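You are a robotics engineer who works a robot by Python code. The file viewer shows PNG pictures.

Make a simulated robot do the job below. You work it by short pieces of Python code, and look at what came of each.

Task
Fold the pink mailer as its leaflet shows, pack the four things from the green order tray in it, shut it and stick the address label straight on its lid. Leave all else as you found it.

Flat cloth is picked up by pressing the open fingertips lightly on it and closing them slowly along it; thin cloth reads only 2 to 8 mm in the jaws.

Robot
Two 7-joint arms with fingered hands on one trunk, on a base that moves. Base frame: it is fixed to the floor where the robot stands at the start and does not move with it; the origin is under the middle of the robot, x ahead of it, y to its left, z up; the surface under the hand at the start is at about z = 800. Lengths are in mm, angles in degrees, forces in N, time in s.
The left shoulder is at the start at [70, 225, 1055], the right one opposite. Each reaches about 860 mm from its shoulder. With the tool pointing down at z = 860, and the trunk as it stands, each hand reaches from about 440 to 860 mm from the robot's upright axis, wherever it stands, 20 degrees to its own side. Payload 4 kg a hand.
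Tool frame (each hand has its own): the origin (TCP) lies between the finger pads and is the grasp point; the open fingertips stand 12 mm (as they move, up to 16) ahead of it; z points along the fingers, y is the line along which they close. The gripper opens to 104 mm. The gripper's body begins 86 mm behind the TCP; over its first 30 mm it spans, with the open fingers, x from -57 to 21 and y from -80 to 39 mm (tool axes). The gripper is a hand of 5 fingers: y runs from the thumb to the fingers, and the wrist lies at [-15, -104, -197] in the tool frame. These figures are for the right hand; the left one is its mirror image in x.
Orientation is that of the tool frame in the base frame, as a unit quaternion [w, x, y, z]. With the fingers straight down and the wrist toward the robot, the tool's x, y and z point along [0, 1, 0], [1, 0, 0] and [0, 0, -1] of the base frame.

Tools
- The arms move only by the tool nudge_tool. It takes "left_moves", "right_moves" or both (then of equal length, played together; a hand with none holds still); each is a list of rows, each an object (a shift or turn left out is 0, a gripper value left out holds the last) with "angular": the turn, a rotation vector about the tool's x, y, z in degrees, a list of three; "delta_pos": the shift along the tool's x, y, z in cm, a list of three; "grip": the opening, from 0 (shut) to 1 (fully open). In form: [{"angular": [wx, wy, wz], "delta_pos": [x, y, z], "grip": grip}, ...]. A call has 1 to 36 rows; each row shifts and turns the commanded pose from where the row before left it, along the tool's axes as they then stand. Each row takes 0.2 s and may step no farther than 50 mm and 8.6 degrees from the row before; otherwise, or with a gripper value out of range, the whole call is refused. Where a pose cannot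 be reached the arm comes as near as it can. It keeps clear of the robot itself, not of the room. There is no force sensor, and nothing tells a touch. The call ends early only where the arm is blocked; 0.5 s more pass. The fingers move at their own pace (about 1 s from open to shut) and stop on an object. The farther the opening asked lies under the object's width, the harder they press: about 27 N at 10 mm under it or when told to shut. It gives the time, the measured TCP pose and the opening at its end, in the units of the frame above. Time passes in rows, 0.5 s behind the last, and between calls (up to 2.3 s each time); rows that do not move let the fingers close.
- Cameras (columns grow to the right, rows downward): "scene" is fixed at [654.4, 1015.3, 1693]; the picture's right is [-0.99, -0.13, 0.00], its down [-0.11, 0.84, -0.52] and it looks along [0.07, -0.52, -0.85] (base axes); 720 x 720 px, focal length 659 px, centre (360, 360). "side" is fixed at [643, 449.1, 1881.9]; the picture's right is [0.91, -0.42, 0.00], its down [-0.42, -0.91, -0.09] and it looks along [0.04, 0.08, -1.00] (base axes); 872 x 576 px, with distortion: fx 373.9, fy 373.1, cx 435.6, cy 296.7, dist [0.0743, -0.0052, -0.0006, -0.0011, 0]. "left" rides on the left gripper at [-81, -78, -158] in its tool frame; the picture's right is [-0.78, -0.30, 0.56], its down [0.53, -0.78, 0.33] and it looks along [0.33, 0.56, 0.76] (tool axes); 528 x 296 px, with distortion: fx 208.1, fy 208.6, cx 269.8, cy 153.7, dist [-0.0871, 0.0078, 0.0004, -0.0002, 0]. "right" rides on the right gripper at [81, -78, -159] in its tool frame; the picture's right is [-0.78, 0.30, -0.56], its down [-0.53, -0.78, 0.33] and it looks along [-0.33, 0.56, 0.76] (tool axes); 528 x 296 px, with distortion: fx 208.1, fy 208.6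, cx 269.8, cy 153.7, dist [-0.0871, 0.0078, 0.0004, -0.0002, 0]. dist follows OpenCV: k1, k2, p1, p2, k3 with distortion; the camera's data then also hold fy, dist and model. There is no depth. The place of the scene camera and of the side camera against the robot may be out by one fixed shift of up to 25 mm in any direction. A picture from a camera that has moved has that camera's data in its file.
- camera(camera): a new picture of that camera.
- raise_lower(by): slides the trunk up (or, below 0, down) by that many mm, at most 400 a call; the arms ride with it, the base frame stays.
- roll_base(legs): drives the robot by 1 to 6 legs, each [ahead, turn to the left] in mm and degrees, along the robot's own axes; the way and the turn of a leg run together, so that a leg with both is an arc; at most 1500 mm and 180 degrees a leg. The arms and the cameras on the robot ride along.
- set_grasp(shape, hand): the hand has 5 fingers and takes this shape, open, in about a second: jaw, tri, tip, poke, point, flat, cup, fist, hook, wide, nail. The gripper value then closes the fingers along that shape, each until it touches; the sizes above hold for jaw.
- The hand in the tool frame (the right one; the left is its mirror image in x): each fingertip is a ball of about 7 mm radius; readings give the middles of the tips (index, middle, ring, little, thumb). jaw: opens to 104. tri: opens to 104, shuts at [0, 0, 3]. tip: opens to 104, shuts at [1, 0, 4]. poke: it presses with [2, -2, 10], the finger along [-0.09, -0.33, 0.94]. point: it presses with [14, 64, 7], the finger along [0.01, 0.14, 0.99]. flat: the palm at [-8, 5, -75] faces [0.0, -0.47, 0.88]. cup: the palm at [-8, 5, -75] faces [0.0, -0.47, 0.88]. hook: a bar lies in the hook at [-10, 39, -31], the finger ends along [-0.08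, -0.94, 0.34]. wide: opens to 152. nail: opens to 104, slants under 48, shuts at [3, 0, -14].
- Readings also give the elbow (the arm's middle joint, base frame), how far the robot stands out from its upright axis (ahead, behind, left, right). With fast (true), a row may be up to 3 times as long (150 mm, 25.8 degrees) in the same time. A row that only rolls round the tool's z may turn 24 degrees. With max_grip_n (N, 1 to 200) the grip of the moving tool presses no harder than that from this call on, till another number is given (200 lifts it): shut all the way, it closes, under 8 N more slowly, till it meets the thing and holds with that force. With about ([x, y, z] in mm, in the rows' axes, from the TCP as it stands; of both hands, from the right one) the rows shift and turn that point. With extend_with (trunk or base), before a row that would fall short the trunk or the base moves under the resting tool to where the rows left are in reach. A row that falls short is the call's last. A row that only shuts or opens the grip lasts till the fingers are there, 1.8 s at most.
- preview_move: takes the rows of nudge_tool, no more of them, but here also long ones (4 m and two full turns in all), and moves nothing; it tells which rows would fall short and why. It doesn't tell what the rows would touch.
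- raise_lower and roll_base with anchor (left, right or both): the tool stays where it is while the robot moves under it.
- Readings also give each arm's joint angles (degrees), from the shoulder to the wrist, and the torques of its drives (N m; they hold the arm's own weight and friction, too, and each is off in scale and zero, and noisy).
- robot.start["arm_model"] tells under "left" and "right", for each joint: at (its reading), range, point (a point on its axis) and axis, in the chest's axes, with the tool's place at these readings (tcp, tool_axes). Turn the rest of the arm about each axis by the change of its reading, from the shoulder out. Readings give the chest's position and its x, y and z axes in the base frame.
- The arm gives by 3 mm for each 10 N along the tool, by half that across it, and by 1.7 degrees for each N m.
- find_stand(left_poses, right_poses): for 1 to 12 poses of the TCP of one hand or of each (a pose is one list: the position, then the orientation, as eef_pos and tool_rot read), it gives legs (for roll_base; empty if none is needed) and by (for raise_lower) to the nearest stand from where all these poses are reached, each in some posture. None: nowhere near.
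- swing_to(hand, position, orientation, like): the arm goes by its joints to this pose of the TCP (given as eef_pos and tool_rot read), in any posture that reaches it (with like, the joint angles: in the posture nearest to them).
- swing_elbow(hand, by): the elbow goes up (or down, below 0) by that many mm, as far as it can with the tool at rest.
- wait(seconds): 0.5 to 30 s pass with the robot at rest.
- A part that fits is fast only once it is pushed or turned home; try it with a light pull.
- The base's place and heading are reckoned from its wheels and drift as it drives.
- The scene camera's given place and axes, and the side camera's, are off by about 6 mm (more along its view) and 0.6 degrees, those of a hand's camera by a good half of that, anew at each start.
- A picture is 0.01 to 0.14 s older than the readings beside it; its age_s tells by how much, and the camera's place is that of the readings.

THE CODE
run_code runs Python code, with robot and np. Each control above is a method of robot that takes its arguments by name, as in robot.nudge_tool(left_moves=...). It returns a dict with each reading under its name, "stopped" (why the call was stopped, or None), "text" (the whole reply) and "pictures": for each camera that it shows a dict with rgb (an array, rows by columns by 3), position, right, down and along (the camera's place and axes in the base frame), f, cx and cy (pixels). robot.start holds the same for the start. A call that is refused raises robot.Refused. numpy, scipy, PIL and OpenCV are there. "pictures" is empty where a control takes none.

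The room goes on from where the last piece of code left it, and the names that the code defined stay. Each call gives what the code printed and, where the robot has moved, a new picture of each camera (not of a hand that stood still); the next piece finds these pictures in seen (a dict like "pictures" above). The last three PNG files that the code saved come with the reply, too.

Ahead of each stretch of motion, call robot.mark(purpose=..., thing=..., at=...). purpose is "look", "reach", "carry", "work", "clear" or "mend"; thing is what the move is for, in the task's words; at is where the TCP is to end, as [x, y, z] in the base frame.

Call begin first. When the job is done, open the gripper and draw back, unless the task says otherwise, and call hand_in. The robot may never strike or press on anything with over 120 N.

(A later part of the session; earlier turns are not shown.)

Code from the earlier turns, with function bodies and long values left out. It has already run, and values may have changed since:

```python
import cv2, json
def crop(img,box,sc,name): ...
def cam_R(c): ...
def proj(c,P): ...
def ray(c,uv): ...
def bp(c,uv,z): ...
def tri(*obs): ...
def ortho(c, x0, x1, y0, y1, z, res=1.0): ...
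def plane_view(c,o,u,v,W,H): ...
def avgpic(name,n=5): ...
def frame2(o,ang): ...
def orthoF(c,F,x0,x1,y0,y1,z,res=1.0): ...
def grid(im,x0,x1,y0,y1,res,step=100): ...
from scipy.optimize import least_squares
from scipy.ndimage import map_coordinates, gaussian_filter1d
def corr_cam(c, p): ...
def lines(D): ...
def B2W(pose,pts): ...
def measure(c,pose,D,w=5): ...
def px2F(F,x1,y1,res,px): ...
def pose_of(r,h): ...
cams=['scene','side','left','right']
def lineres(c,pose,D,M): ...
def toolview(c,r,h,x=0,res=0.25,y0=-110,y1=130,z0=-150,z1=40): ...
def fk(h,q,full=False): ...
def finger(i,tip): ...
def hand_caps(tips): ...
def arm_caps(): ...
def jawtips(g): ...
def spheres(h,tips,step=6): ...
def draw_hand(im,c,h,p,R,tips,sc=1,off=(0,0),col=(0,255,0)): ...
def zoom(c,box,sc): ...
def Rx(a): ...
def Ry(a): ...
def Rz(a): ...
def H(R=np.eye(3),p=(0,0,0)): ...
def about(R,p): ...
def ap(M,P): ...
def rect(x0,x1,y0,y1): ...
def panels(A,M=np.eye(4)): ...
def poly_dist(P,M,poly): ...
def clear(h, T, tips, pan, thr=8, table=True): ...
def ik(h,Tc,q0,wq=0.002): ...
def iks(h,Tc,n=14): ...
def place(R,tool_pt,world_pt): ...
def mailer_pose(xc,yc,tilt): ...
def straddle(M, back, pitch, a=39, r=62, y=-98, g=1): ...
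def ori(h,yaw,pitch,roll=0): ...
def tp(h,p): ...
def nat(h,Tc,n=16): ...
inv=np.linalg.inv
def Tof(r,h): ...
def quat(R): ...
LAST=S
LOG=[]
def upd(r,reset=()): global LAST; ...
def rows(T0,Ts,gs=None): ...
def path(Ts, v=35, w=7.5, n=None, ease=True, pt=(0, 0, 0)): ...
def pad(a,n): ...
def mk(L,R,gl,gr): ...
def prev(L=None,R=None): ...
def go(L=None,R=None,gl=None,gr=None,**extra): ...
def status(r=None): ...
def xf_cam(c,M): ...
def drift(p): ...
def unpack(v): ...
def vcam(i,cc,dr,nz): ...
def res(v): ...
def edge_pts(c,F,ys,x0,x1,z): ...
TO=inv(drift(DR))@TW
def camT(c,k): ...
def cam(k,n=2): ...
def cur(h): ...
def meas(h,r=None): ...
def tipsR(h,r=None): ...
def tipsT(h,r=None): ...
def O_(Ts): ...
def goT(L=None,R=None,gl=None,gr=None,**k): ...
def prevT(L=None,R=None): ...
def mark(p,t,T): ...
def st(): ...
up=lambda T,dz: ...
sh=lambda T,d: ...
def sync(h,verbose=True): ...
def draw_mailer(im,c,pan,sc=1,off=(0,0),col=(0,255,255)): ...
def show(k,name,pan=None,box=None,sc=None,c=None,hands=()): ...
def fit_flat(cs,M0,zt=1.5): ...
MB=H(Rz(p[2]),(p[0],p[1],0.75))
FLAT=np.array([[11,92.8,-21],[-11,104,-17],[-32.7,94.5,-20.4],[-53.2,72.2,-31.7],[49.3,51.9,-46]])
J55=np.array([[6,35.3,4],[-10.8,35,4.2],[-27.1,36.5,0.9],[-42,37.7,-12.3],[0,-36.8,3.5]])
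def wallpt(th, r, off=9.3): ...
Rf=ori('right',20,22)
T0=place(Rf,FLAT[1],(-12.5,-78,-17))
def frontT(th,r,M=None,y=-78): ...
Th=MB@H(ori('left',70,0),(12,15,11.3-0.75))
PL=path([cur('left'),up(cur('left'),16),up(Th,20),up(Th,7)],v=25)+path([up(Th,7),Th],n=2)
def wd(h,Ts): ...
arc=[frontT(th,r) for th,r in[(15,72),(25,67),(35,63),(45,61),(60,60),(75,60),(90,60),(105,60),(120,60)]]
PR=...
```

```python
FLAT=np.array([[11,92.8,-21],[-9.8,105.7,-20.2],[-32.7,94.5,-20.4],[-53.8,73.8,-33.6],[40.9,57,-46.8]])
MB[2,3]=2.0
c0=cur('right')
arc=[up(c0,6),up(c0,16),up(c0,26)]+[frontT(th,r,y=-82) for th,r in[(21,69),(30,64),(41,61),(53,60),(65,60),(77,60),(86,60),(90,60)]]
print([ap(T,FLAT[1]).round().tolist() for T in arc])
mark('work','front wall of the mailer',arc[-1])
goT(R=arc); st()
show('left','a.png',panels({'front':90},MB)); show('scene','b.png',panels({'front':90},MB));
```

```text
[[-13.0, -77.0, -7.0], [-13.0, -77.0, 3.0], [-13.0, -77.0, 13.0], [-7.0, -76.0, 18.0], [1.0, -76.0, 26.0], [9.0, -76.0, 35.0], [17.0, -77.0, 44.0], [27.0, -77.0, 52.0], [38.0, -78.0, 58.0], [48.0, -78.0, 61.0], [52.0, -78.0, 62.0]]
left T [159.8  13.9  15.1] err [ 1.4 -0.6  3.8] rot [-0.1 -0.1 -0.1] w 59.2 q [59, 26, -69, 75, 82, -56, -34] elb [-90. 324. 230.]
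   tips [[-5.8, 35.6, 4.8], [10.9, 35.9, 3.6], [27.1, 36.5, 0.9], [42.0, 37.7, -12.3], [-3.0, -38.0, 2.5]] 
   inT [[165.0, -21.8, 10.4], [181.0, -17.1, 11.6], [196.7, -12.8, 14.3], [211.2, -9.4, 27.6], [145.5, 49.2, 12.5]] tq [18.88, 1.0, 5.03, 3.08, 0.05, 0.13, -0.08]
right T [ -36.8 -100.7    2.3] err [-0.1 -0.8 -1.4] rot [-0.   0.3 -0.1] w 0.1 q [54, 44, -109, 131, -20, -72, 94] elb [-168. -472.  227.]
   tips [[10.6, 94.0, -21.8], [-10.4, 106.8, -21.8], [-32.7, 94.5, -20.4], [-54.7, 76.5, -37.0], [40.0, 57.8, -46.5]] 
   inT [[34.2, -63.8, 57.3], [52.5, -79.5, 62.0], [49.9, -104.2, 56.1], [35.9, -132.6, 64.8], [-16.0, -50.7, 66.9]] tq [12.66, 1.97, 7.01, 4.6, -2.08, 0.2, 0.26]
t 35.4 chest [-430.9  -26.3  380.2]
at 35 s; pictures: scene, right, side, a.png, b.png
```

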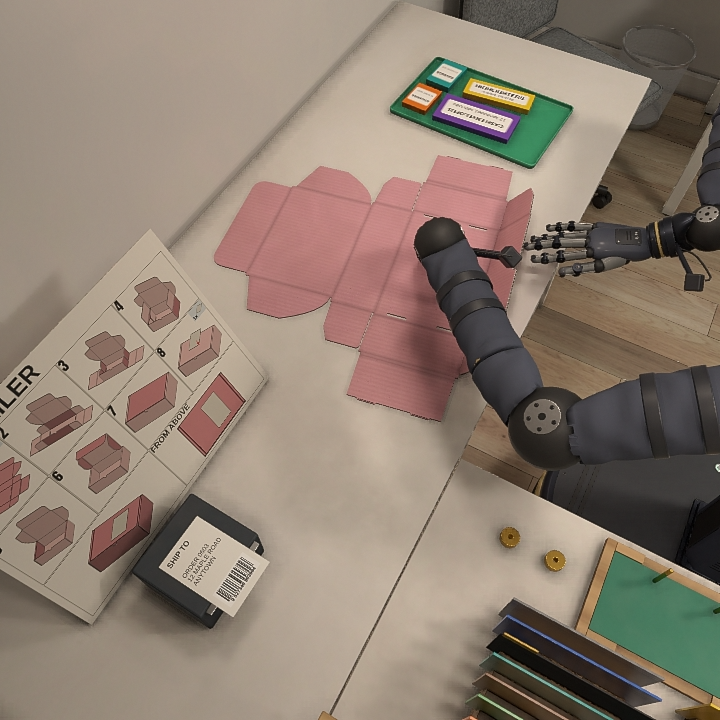

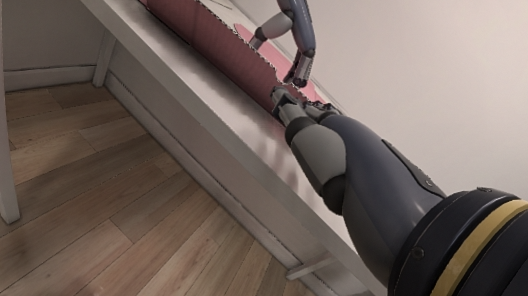

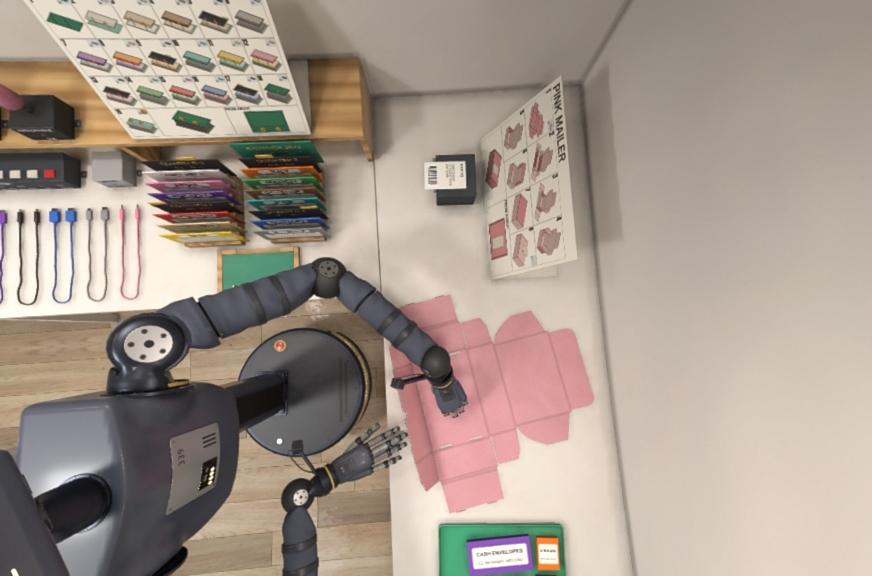

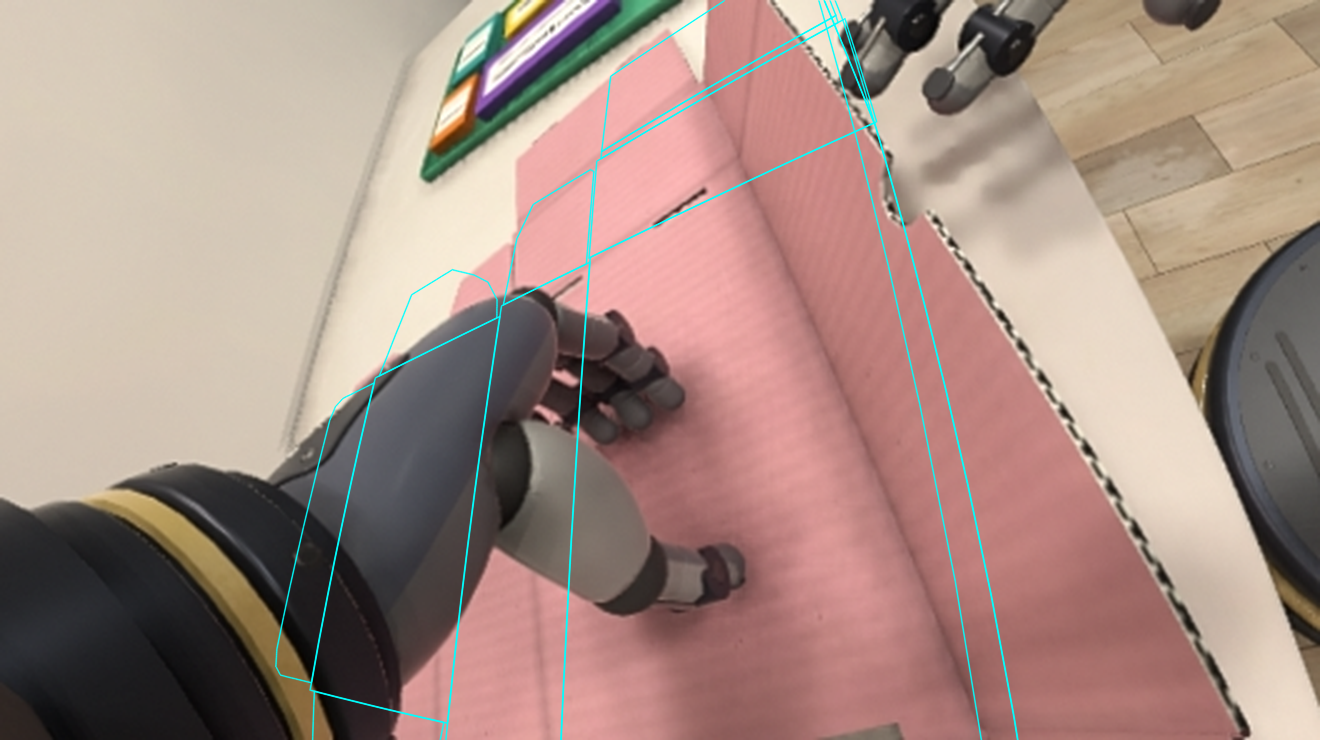

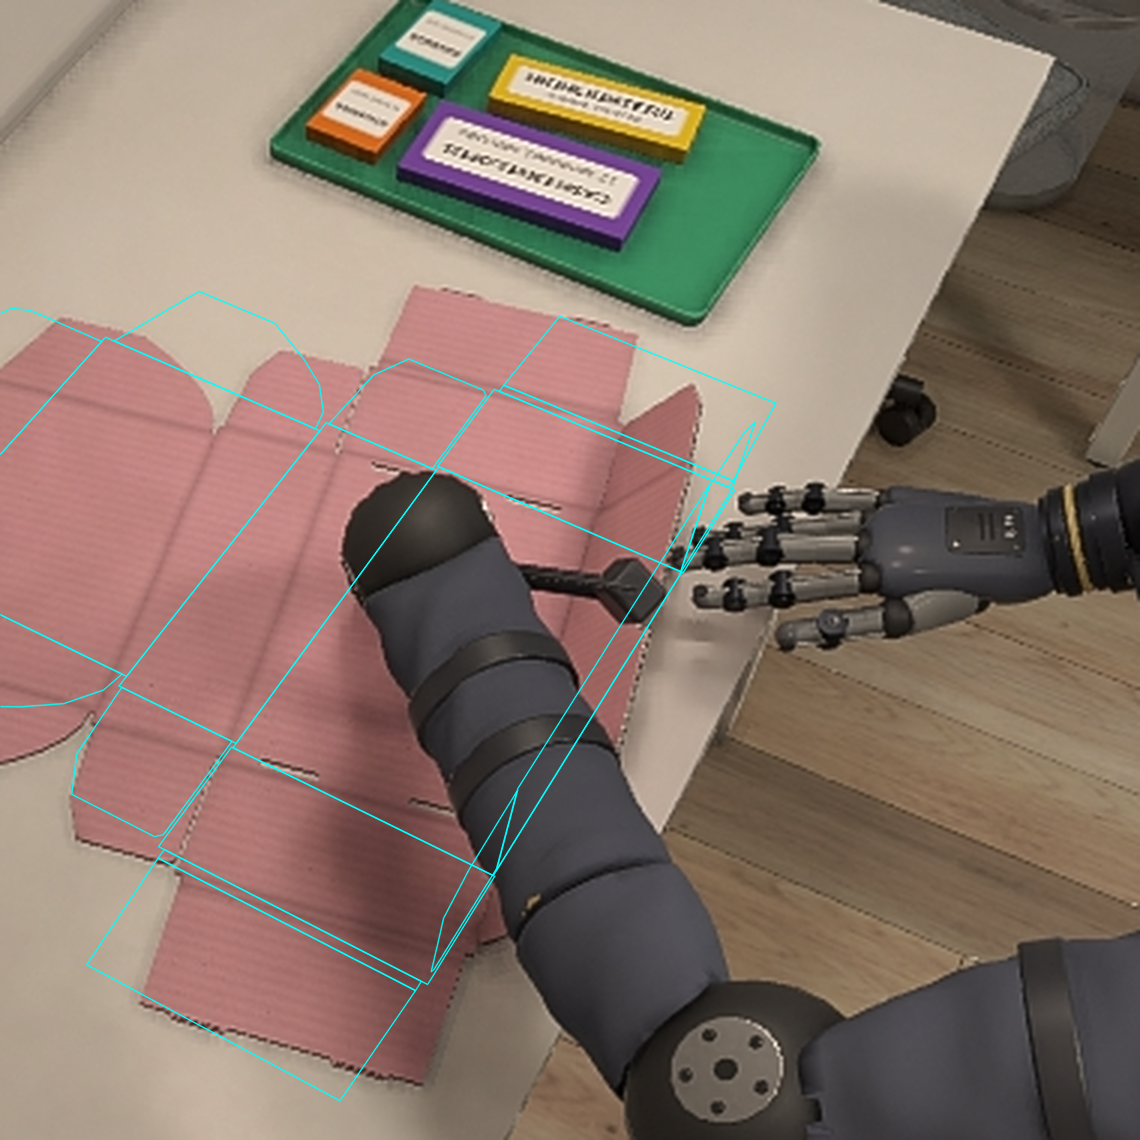

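```python
def occluders():
    out=[]
    for h in('left','right'):
        T=meas(h); sp,_=spheres(h,tipsR(h),8); out.append(np.c_[ap(T,sp[:,:3]),sp[:,3]+2])
        w=ap(T,tp(h,[-15,-104,-197])); e=ap(inv(TO),LAST[h+'_elbow']); c=ap(inv(TO),LAST['chest position']); s=c+[70,225 if h=='left' else -225,0]
        out.append(np.array([np.r_[w+(e-w)*t,48+8*t] for t in np.linspace(0,1,14)])); out.append(np.array([np.r_[e+(s-e)*t,62] for t in np.linspace(0,1,10)]))
    return np.concatenate(out)
def state_pan(s): 
    return panels(s,about(Ry(-s.get('tilt',0)),(0,0,ZC-0.75))@H(Rz(s['a'])@Ry(-s.get('pitch',0))@Rx(s.get('roll',0)),(s['x'],s['y'],s.get('z',ZC))))
ZC=1.6
def edge_samples(pan,only=None,step=7):
    out=[]
    for k,(M,poly) in pan.items():
        if k.startswith('br') or (only and k not in only): continue
        v=np.array([(x,y,0) for x,y in poly],float); w=np.roll(v,-1,0)
        for a,b in zip(v,w):
            L=np.linalg.norm(b-a)
            if L<15: continue
            n=int(L/step)
            for t in (np.arange(n)+0.5)/n:
                if min(t,1-t)*L>3: out.append((k,a+(b-a)*t,(b-a)/L))
    return out
def visible(c,W,names,pan,occ):
    o=c['position']; d=W-o; L=np.linalg.norm(d,axis=1); d=d/L[:,None]; ok=np.ones(len(W),bool)
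    for k,(M,poly) in pan.items():
        n=M[:3,2]; den=d@n; t=((M[:3,3]-o)@n)/np.where(abs(den)<1e-6,1e-6,den); hit=(t>0)&(t<L-4)&(names!=k)
        if hit.any():
            dd=poly_dist(o+d[hit]*t[hit,None],M,poly)+0.75; idx=np.where(hit)[0]; ok[idx[dd<0.3]]=False
    q=occ[:,:3]-o; keep=np.linalg.norm(q,axis=1)>occ[:,3]+8; q=q[keep]; t=d@q.T; dist2=(q*q).sum(1)[None]-t*t
    ok&=~((dist2<occ[keep,3][None]**2)&(t>0)&(t<L[:,None])).any(1)
    return ok
def fit_state(s,free,cs,ws=(8,4,2.5,2),only=None,verbose=True):
    s=dict(s); occ=occluders(); labs=[cv2.cvtColor(c['rgb'],cv2.COLOR_RGB2LAB).astype(float)*[0.6,1.3,0.6] for c in cs]
    for w in ws:
        pan=state_pan(s); sm=edge_samples(pan,only); names=np.array([x[0] for x in sm]); Lp=np.array([x[1] for x in sm]); Ld=np.array([x[2] for x in sm])
        def world(pan,P):
            W=np.zeros_like(P)
            for k in np.unique(names): W[names==k]=ap(pan[k][0],P[names==k])
            return W
        W=world(pan,Lp); W2=world(pan,Lp+Ld); obs=[]
        for c,lab in zip(cs,labs):
            X=(W-c['position'])@cam_R(c).T; ok=(X[:,2]>20)&(np.hypot(X[:,0],X[:,1])<1.8*X[:,2])&visible(c,W,names,pan,occ)
            uv=proj(c,W); t=proj(c,W2)-uv; tl=np.linalg.norm(t,axis=1); t/=tl[:,None]+1e-9; nrm=np.c_[-t[:,1],t[:,0]]
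            ok&=(uv.min(1)>w+2)&(uv[:,0]<lab.shape[1]-w-3)&(uv[:,1]<lab.shape[0]-w-3)
            idx=np.where(ok)[0]
            if not len(idx): obs.append((idx,None,None,None)); continue
            ds=np.arange(-w-1,w+1.01,0.25); pts=uv[idx,None,None]+ds[None,:,None,None]*nrm[idx,None,None]+np.array([-1.5,0,1.5])[None,None,:,None]*t[idx,None,None]
            pr=np.stack([map_coordinates(lab[...,j],[pts[...,1],pts[...,0]],order=1).mean(2) for j in range(3)],-1)
            g=gaussian_filter1d(np.linalg.norm(np.gradient(pr,0.25,axis=1),axis=-1),3,axis=1); gw=g*np.exp(-0.5*(ds/(1.2*w))**2); k=gw.argmax(1); gm=g[np.arange(len(k)),k]
            good=(k>2)&(k<len(ds)-3)&(gm>1.5); obs.append((idx[good],(uv[idx]+ds[k,None]*nrm[idx])[good],nrm[idx][good],np.clip(gm[good]/8,0.3,1)))
        x0=np.array([s.get(k,ZC if k=='z' else 0) for k in free],float)
        def f(x):
            s2=dict(s); s2.update(zip(free,x)); Wn=world(state_pan(s2),Lp)
            return np.concatenate([((proj(c,Wn[i])-p)*n).sum(1)*ww for c,(i,p,n,ww) in zip(cs,obs) if len(i)]+[(x-x0)*0.02])
        sol=least_squares(f,x0,loss='cauchy',f_scale=max(0.5,w/5)); s.update(zip(free,map(float,sol.x)))
    if verbose:
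        sd=np.sqrt(np.diag(np.linalg.pinv(sol.jac.T@sol.jac)))*0.8
        print({k:(round(s[k],1),round(float(d),1)) for k,d in zip(free,sd)},'n',[len(o[0]) for o in obs],'med',np.median(abs(sol.fun)).round(2))
    return s
def allcams(n=2): return {k:cam(k,n) for k in cams}
K=allcams()
ST=dict(x=180,y=5,a=11,front=55)
ST=fit_state(ST,['x','y','a'],[K['scene'],K['side']],ws=(14,8,4,2))
ST=fit_state(ST,['x','y','a','front'],list(K.values()))
show('left','a.png',state_pan(ST),c=K['left']); show('scene','b.png',state_pan(ST),c=K['scene'],box=(200,130,620,440));
print(ap(inv(state_pan(ST)['front'][0]),tipsT('right')).round(1))
```

```text
{'x': (177.9, 0.1), 'y': (-4.8, 0.2), 'a': (10.9, 0.0)} n [827, 863] med 0.33
{'x': (178.5, 0.1), 'y': (-4.8, 0.2), 'a': (10.9, 0.0), 'front': (55.3, 0.2)} n [830, 863, 287, 203] med 0.31
[[-168.   -30.6  -26.7]
 [-163.3  -49.4  -11.7]
 [-162.7  -73.2  -21. ]
 [-180.7  -98.5  -31.8]
 [-202.6   -8.2  -59.7]]
at 35 s; pictures: a.png, b.png
```

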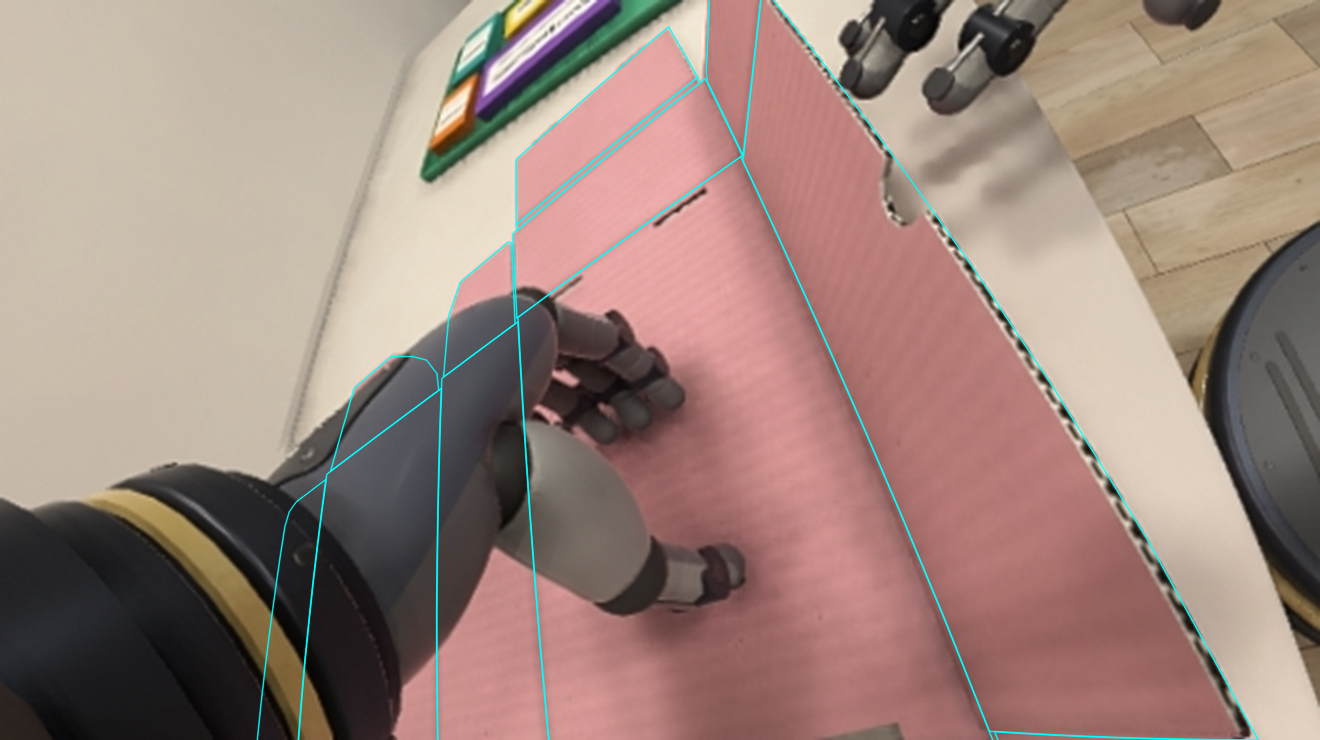

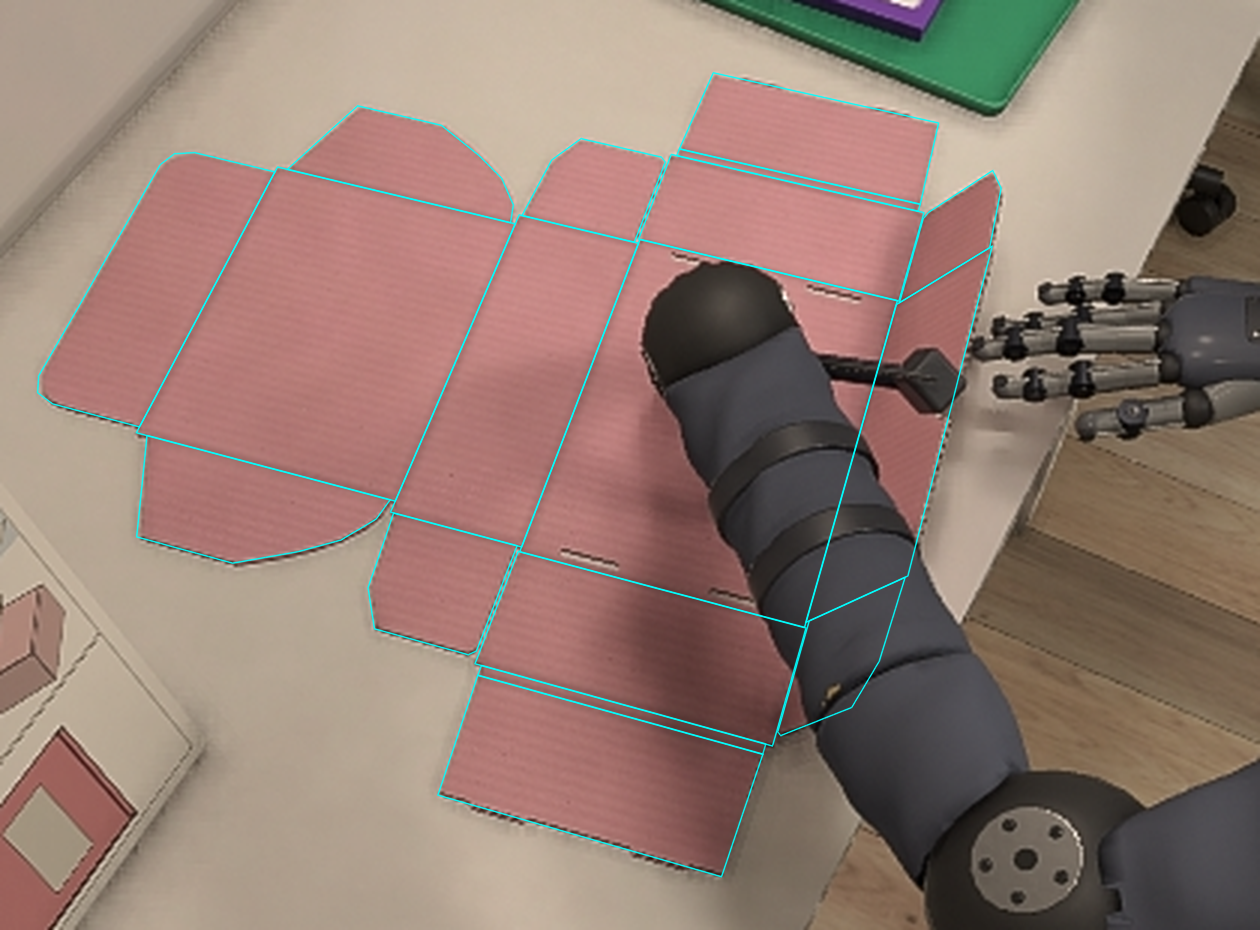

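```python
def jac(h,r,pt=(0,0,0)):
    P,R,pts,axs=fk(h,r[h+'_joint angles'],True); p=P+R@np.array(pt,float)
    return np.cross(axs,p-pts)/1000,axs
def dforce(h,r0,r1,pt=(0,0,0)):
    J,_=jac(h,r1,pt); dt=np.array(r1[h+'_joint torques'])-np.array(r0[h+'_joint torques']); w=1/np.array([.4,.4,.25,.25,.08,.08,.04])
    F=np.linalg.lstsq(J*w[:,None],dt*w,rcond=None)[0]; return F.round(1),(dt-J@F).round(2)   # force the hand exerts (chest axes)
for i,(r,c) in enumerate(LOG): print(i,r['time'],r['left_joint torques'],r['right_joint torques'])
print('press',dforce('left',LOG[4][0],LOG[5][0]))
print('thumb release',dforce('left',LOG[7][0],LOG[6][0]))
print('during fold',dforce('left',LOG[8][0],LOG[9][0],(0,35,4)))
show('left','a.png',None,box=(300,0,420,100),sc=10,c=K['left']); show('right','b.png',None,box=(240,50,350,140),sc=10,c=K['right']);show('scene','c.png',None,box=(490,200,600,290),sc=10,c=K['scene']);
```

```text
0 2.1 [11.07, 17.44, 7.09, 0.47, -0.5, 0.74, -0.14] [18.92, -0.12, 7.66, -0.55, -0.78, -0.05, 0.18]
1 7.5 [10.26, 16.33, 7.29, 0.51, -0.67, 0.75, -0.13] [9.44, 5.86, 7.01, -1.36, -0.29, 1.04, 0.23]
2 10.3 [19.4, 0.4, 7.67, 0.89, -0.97, 0.67, -0.08] [8.56, 7.36, 7.21, -1.05, -0.2, 1.16, 0.23]
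3 21.5 [19.44, 1.28, 7.58, 0.89, -0.88, 0.63, -0.1] [8.53, 7.44, 7.29, -1.35, -0.13, 1.19, 0.19]
4 23.5 [19.85, -0.36, 7.71, 4.55, -0.92, 0.66, -0.07] [8.82, 6.75, 7.23, -1.12, -0.2, 1.16, 0.22]
5 24.8 [16.43, 0.19, 4.73, 3.4, -0.4, 0.32, -0.15] [8.73, 7.28, 7.21, -0.91, -0.21, 1.09, 0.24]
6 27.3 [10.95, 0.89, 2.62, 3.99, 0.45, -0.12, -0.23] [8.85, 7.18, 7.27, -0.94, -0.22, 1.15, 0.24]
7 28.4 [12.06, 0.52, 3.18, 3.6, 0.11, 0.15, -0.2] [9.12, 6.74, 7.28, -1.18, -0.22, 1.25, 0.24]
8 32.7 [19.2, 0.47, 5.56, 2.55, -0.15, 0.54, -0.2] [8.12, 2.79, 3.73, 5.31, -1.3, -0.09, 0.24]
9 35.4 [18.88, 1.0, 5.03, 3.08, 0.05, 0.13, -0.08] [12.66, 1.97, 7.01, 4.6, -2.08, 0.2, 0.26]
press (array([-0.1, -1.1, -7.4]), array([ 0.15,  0.36, -0.38,  0.27, -0.04,  0.06, -0.06]))
thumb release (array([-2.3,  1.1,  0.2]), array([-0.36,  0.14,  0.04,  0.08, -0.02,  0.01,  0.01]))
during fold (array([-2.2,  0.9,  0.7]), array([ 0.1 ,  0.41, -0.22,  0.16, -0.02,  0.02,  0.11]))
at 35 s; pictures: a.png, b.png, c.png
```

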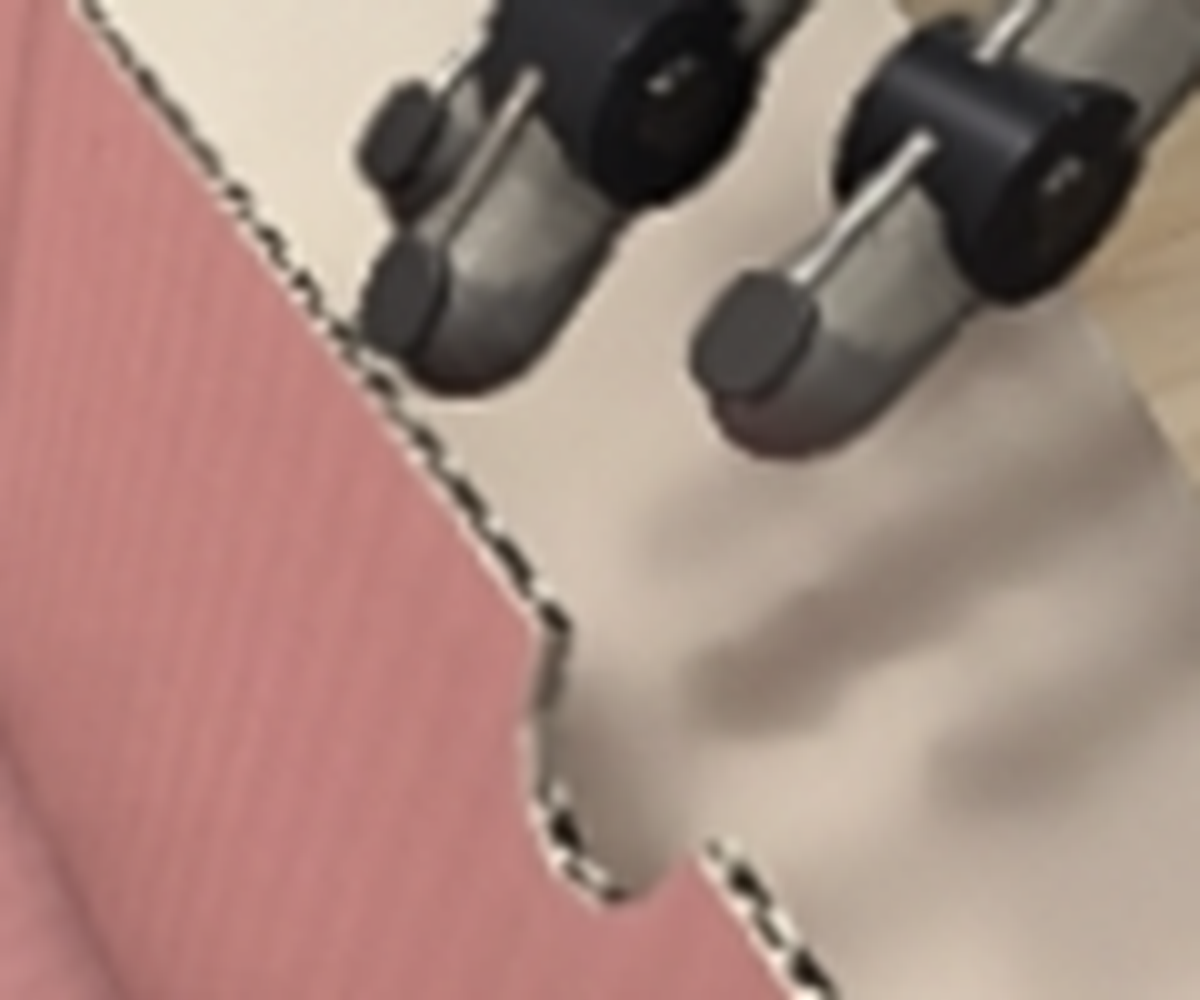

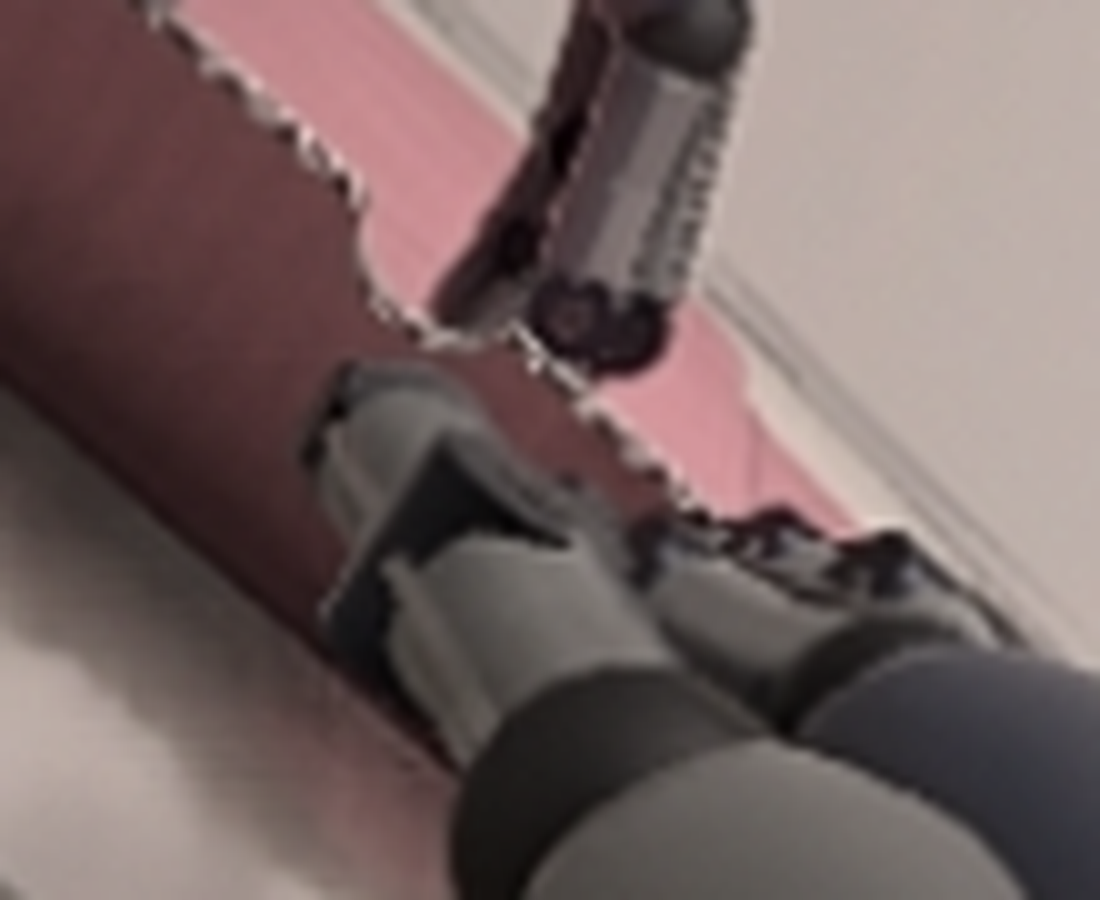

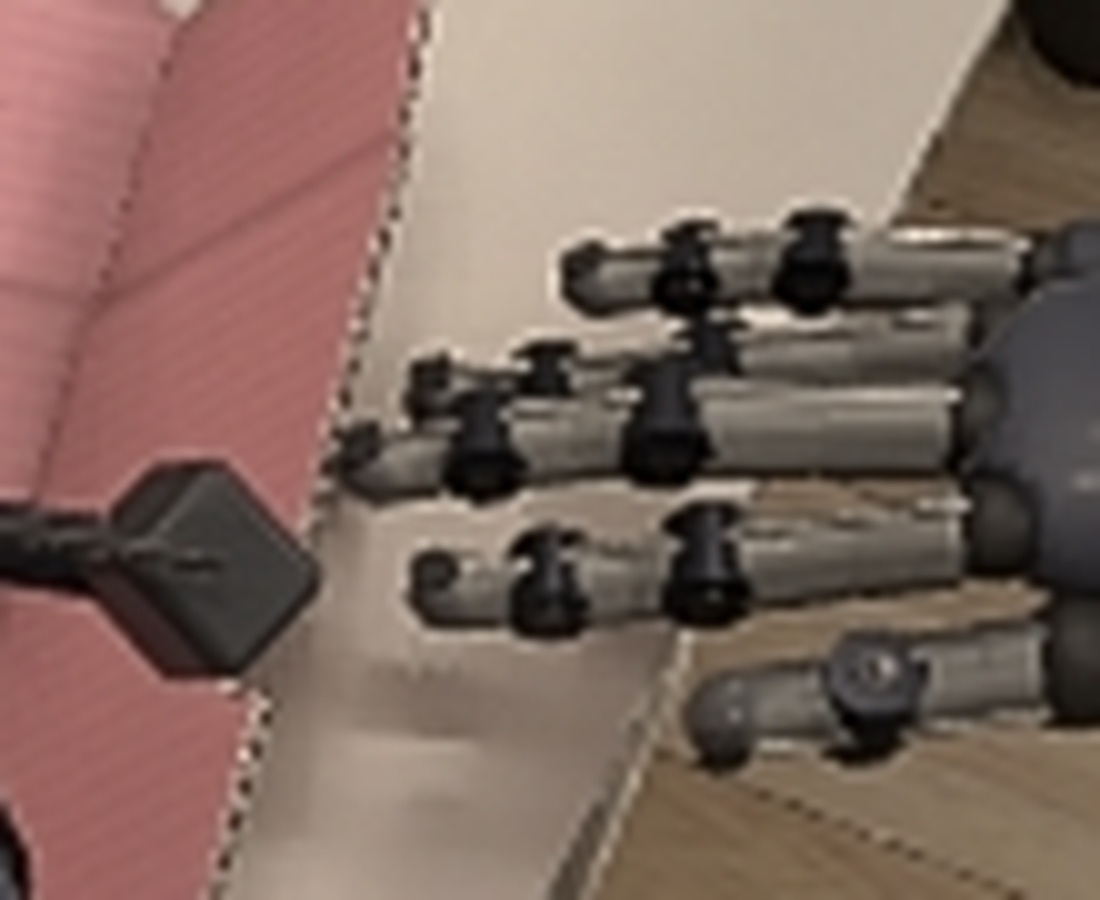

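```python
ST=fit_state(ST,['x','y','a','z','front'],list(K.values()),ws=(2.5,2))
ZC=0.9; ST.pop('z')
def MBof(s): return state_pan(s)['base'][0]
MB=MBof(ST)
Rf=Rz(11)@ori('right',8,22)
c0=cur('right'); T1=frontT(30,58,y=-22)
PR=path([c0,sh(c0,(-12,0,-8)),sh(T1,(-10,-8,2)),T1],v=18,pt=FLAT[1])
print([ap(T,FLAT[1]).round().tolist() for T in PR]); print(clear('right',T1,FLAT,state_pan(dict(ST,front=30)),10))
mark('mend','front wall of the mailer',T1)
goT(L=path([cur('left'),up(cur('left'),-2.5)],n=2),R=PR); st()
K=allcams(); ST=fit_state(ST,['x','y','a','front'],list(K.values()),ws=(14,8,4,2))
show('left','a.png',state_pan(ST),c=K['left']);
```

```text
{'x': (178.7, 0.1), 'y': (-5.3, 0.2), 'a': (10.9, 0.0), 'z': (0.7, 0.1), 'front': (55.2, 0.1)} n [829, 866, 287, 205] med 0.29
[[43.0, -78.0, 58.0], [39.0, -76.0, 46.0], [39.0, -67.0, 29.0], [42.0, -57.0, 22.0], [49.0, -53.0, 22.0]]
front/M2:1.2 front/M3:1.2 front/R2:7.9 front/R3:7.9
left T [158.4  13.   14.5] err [-0.1 -1.5  5.7] rot [0.  0.  0.2] w 57.3 q [59, 26, -69, 75, 82, -56, -34] elb [-89. 324. 230.]
   tips [[-7.7, 36.2, 3.9], [11.0, 35.4, 2.8], [27.1, 36.5, 0.9], [42.0, 37.7, -12.3], [-0.4, -36.8, 3.4]] 
   inT [[162.1, -23.9, 10.6], [179.6, -17.4, 11.7], [195.3, -13.5, 13.6], [209.8, -10.1, 26.8], [146.8, 47.9, 11.1]] tq [18.57, -0.03, 3.93, 2.03, -0.61, 0.48, -0.31]
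right T [-40.3 -73.4 -34.1] err [-0.5 -0.4  2.4] rot [-0.1 -0.4  0. ] w 0.1 q [50, 37, -110, 124, -25, -75, 97] elb [-161. -441.  196.]
   tips [[11.0, 94.2, -21.1], [-11.0, 106.0, -20.6], [-32.8, 103.1, -31.0], [-54.7, 76.5, -37.0], [40.0, 57.8, -46.5]] 
   inT [[30.9, -37.0, 21.2], [48.5, -54.2, 25.3], [49.4, -76.9, 33.9], [31.1, -106.4, 29.4], [-19.6, -23.7, 30.7]] tq [10.81, 2.02, 4.8, 4.31, -1.18, 0.1, 0.26]
t 37.6 chest [-432.8  -26.5  379. ]
{'x': (181.8, 0.1), 'y': (-3.9, 0.2), 'a': (11.4, 0.0), 'front': (31.1, 0.4)} n [812, 869, 282, 359] med 0.33
at 38 s; pictures: scene, right, side, a.png
```

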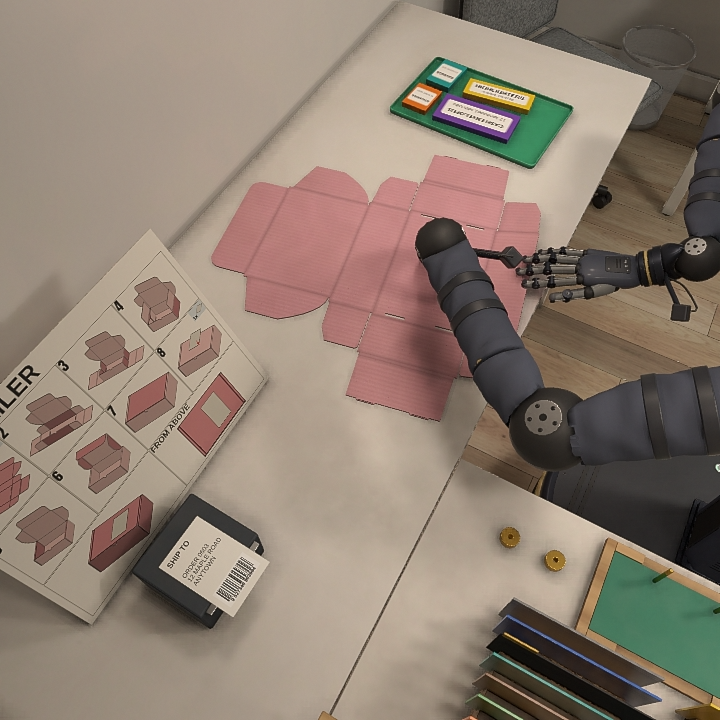

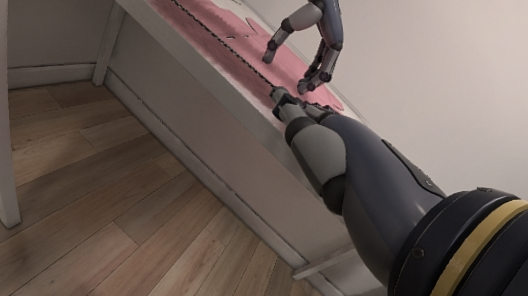

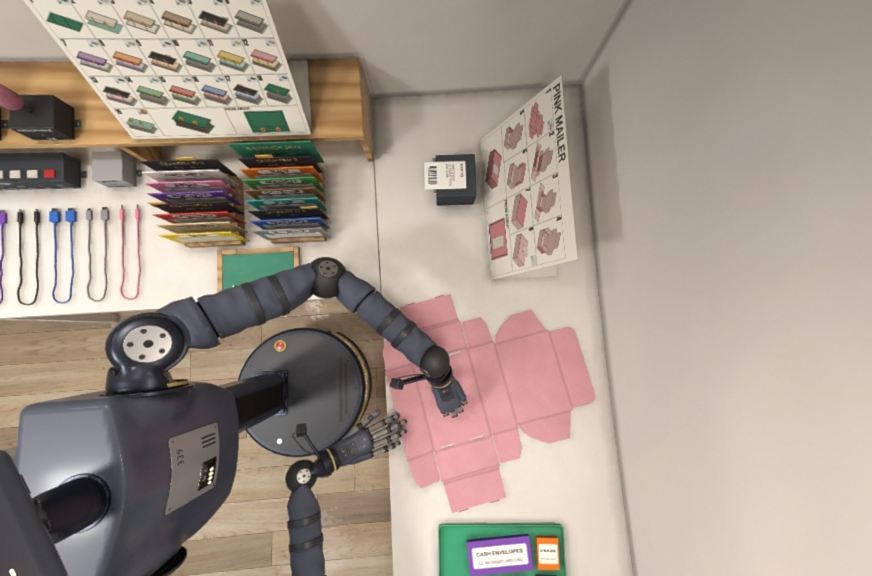

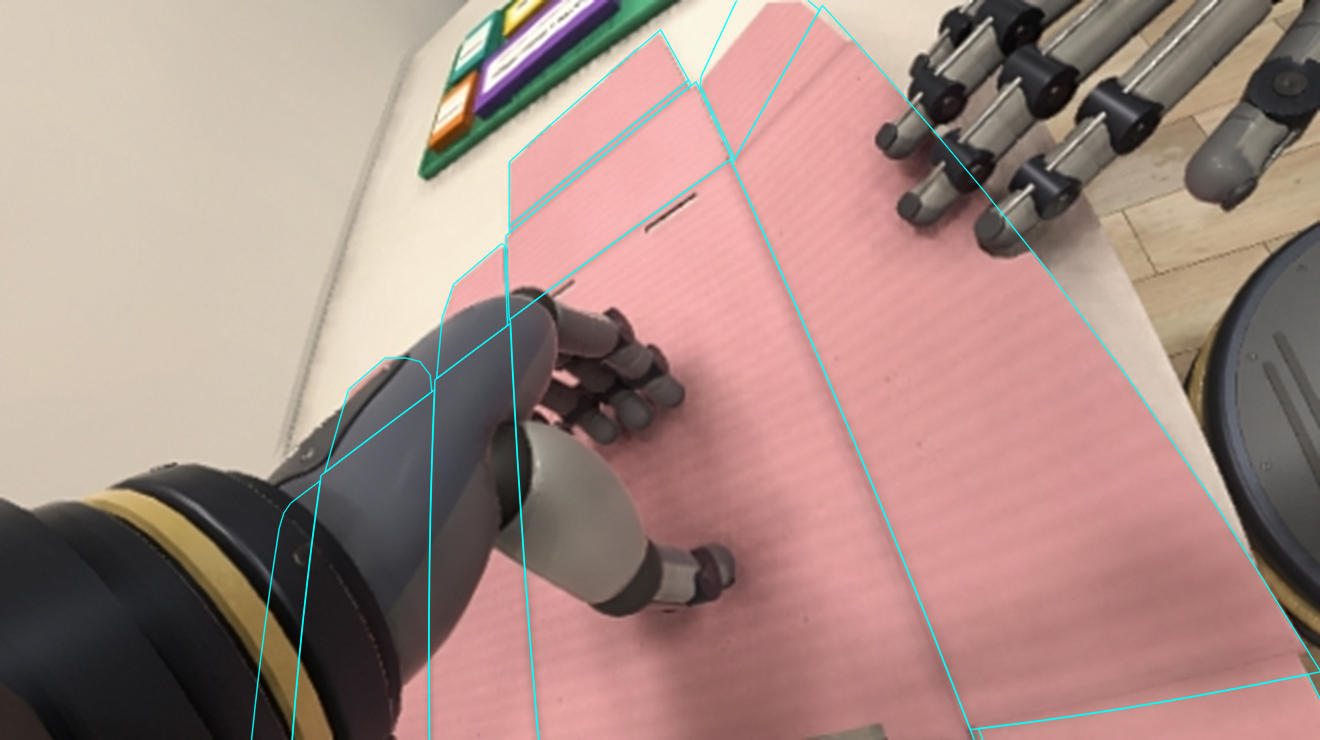

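```python
ST=fit_state(dict(ST,front=17),['x','y','a','front'],list(K.values()),ws=(10,6,3,2))
c0=cur('right')
PR=path([c0,sh(c0,(-14,-2,10)),sh(c0,(-44,-8,6))],v=15)
mark('mend','front wall of the mailer',PR[-1])
goT(R=PR); st()
K=allcams(); ST=fit_state(dict(ST,front=25),['x','y','a','front'],list(K.values()),ws=(14,8,4,2))
show('left','a.png',state_pan(ST),c=K['left']);
```

```text
{'x': (182.0, 0.1), 'y': (-4.0, 0.1), 'a': (11.4, 0.0), 'front': (15.1, 0.1)} n [830, 867, 295, 388] med 0.27
left T [158.4  12.4  14.7] err [-0.1 -2.   5.9] rot [-0.2 -0.1 -0.1] w 56.7 q [59, 26, -69, 75, 82, -56, -34] elb [-89. 324. 230.]
   tips [[-5.6, 35.2, 3.8], [11.2, 35.9, 4.0], [27.1, 36.5, 0.9], [42.0, 37.7, -12.3], [-0.3, -36.1, 2.5]] 
   inT [[163.6, -22.8, 11.0], [179.8, -18.5, 10.8], [195.2, -14.2, 13.9], [209.7, -10.8, 27.2], [147.2, 46.8, 12.1]] tq [17.72, 0.8, 3.3, 1.33, -0.74, 0.28, -0.33]
right T [-83.9 -80.9 -30.8] err [-0.2  0.1 -0.3] rot [-0.1 -0.4  0. ] w 0.1 q [46, 38, -113, 129, -30, -80, 96] elb [-177. -443.  185.]
   tips [[10.7, 93.9, -20.9], [-11.0, 106.0, -20.6], [-33.2, 98.4, -24.8], [-54.7, 76.5, -37.0], [40.0, 57.8, -46.5]] 
   inT [[-12.9, -44.9, 24.2], [4.9, -61.7, 28.6], [4.0, -85.5, 29.7], [-12.5, -113.9, 32.7], [-63.2, -31.2, 34.0]] tq [8.85, 2.19, 4.13, 5.15, -1.24, 0.07, 0.23]
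t 39.1 chest [-432.9  -26.6  379.2]
{'x': (182.4, 0.1), 'y': (-3.9, 0.1), 'a': (11.4, 0.0), 'front': (18.5, 0.2)} n [842, 876, 323, 466] med 0.34
at 39 s; pictures: scene, right, side, a.png
```

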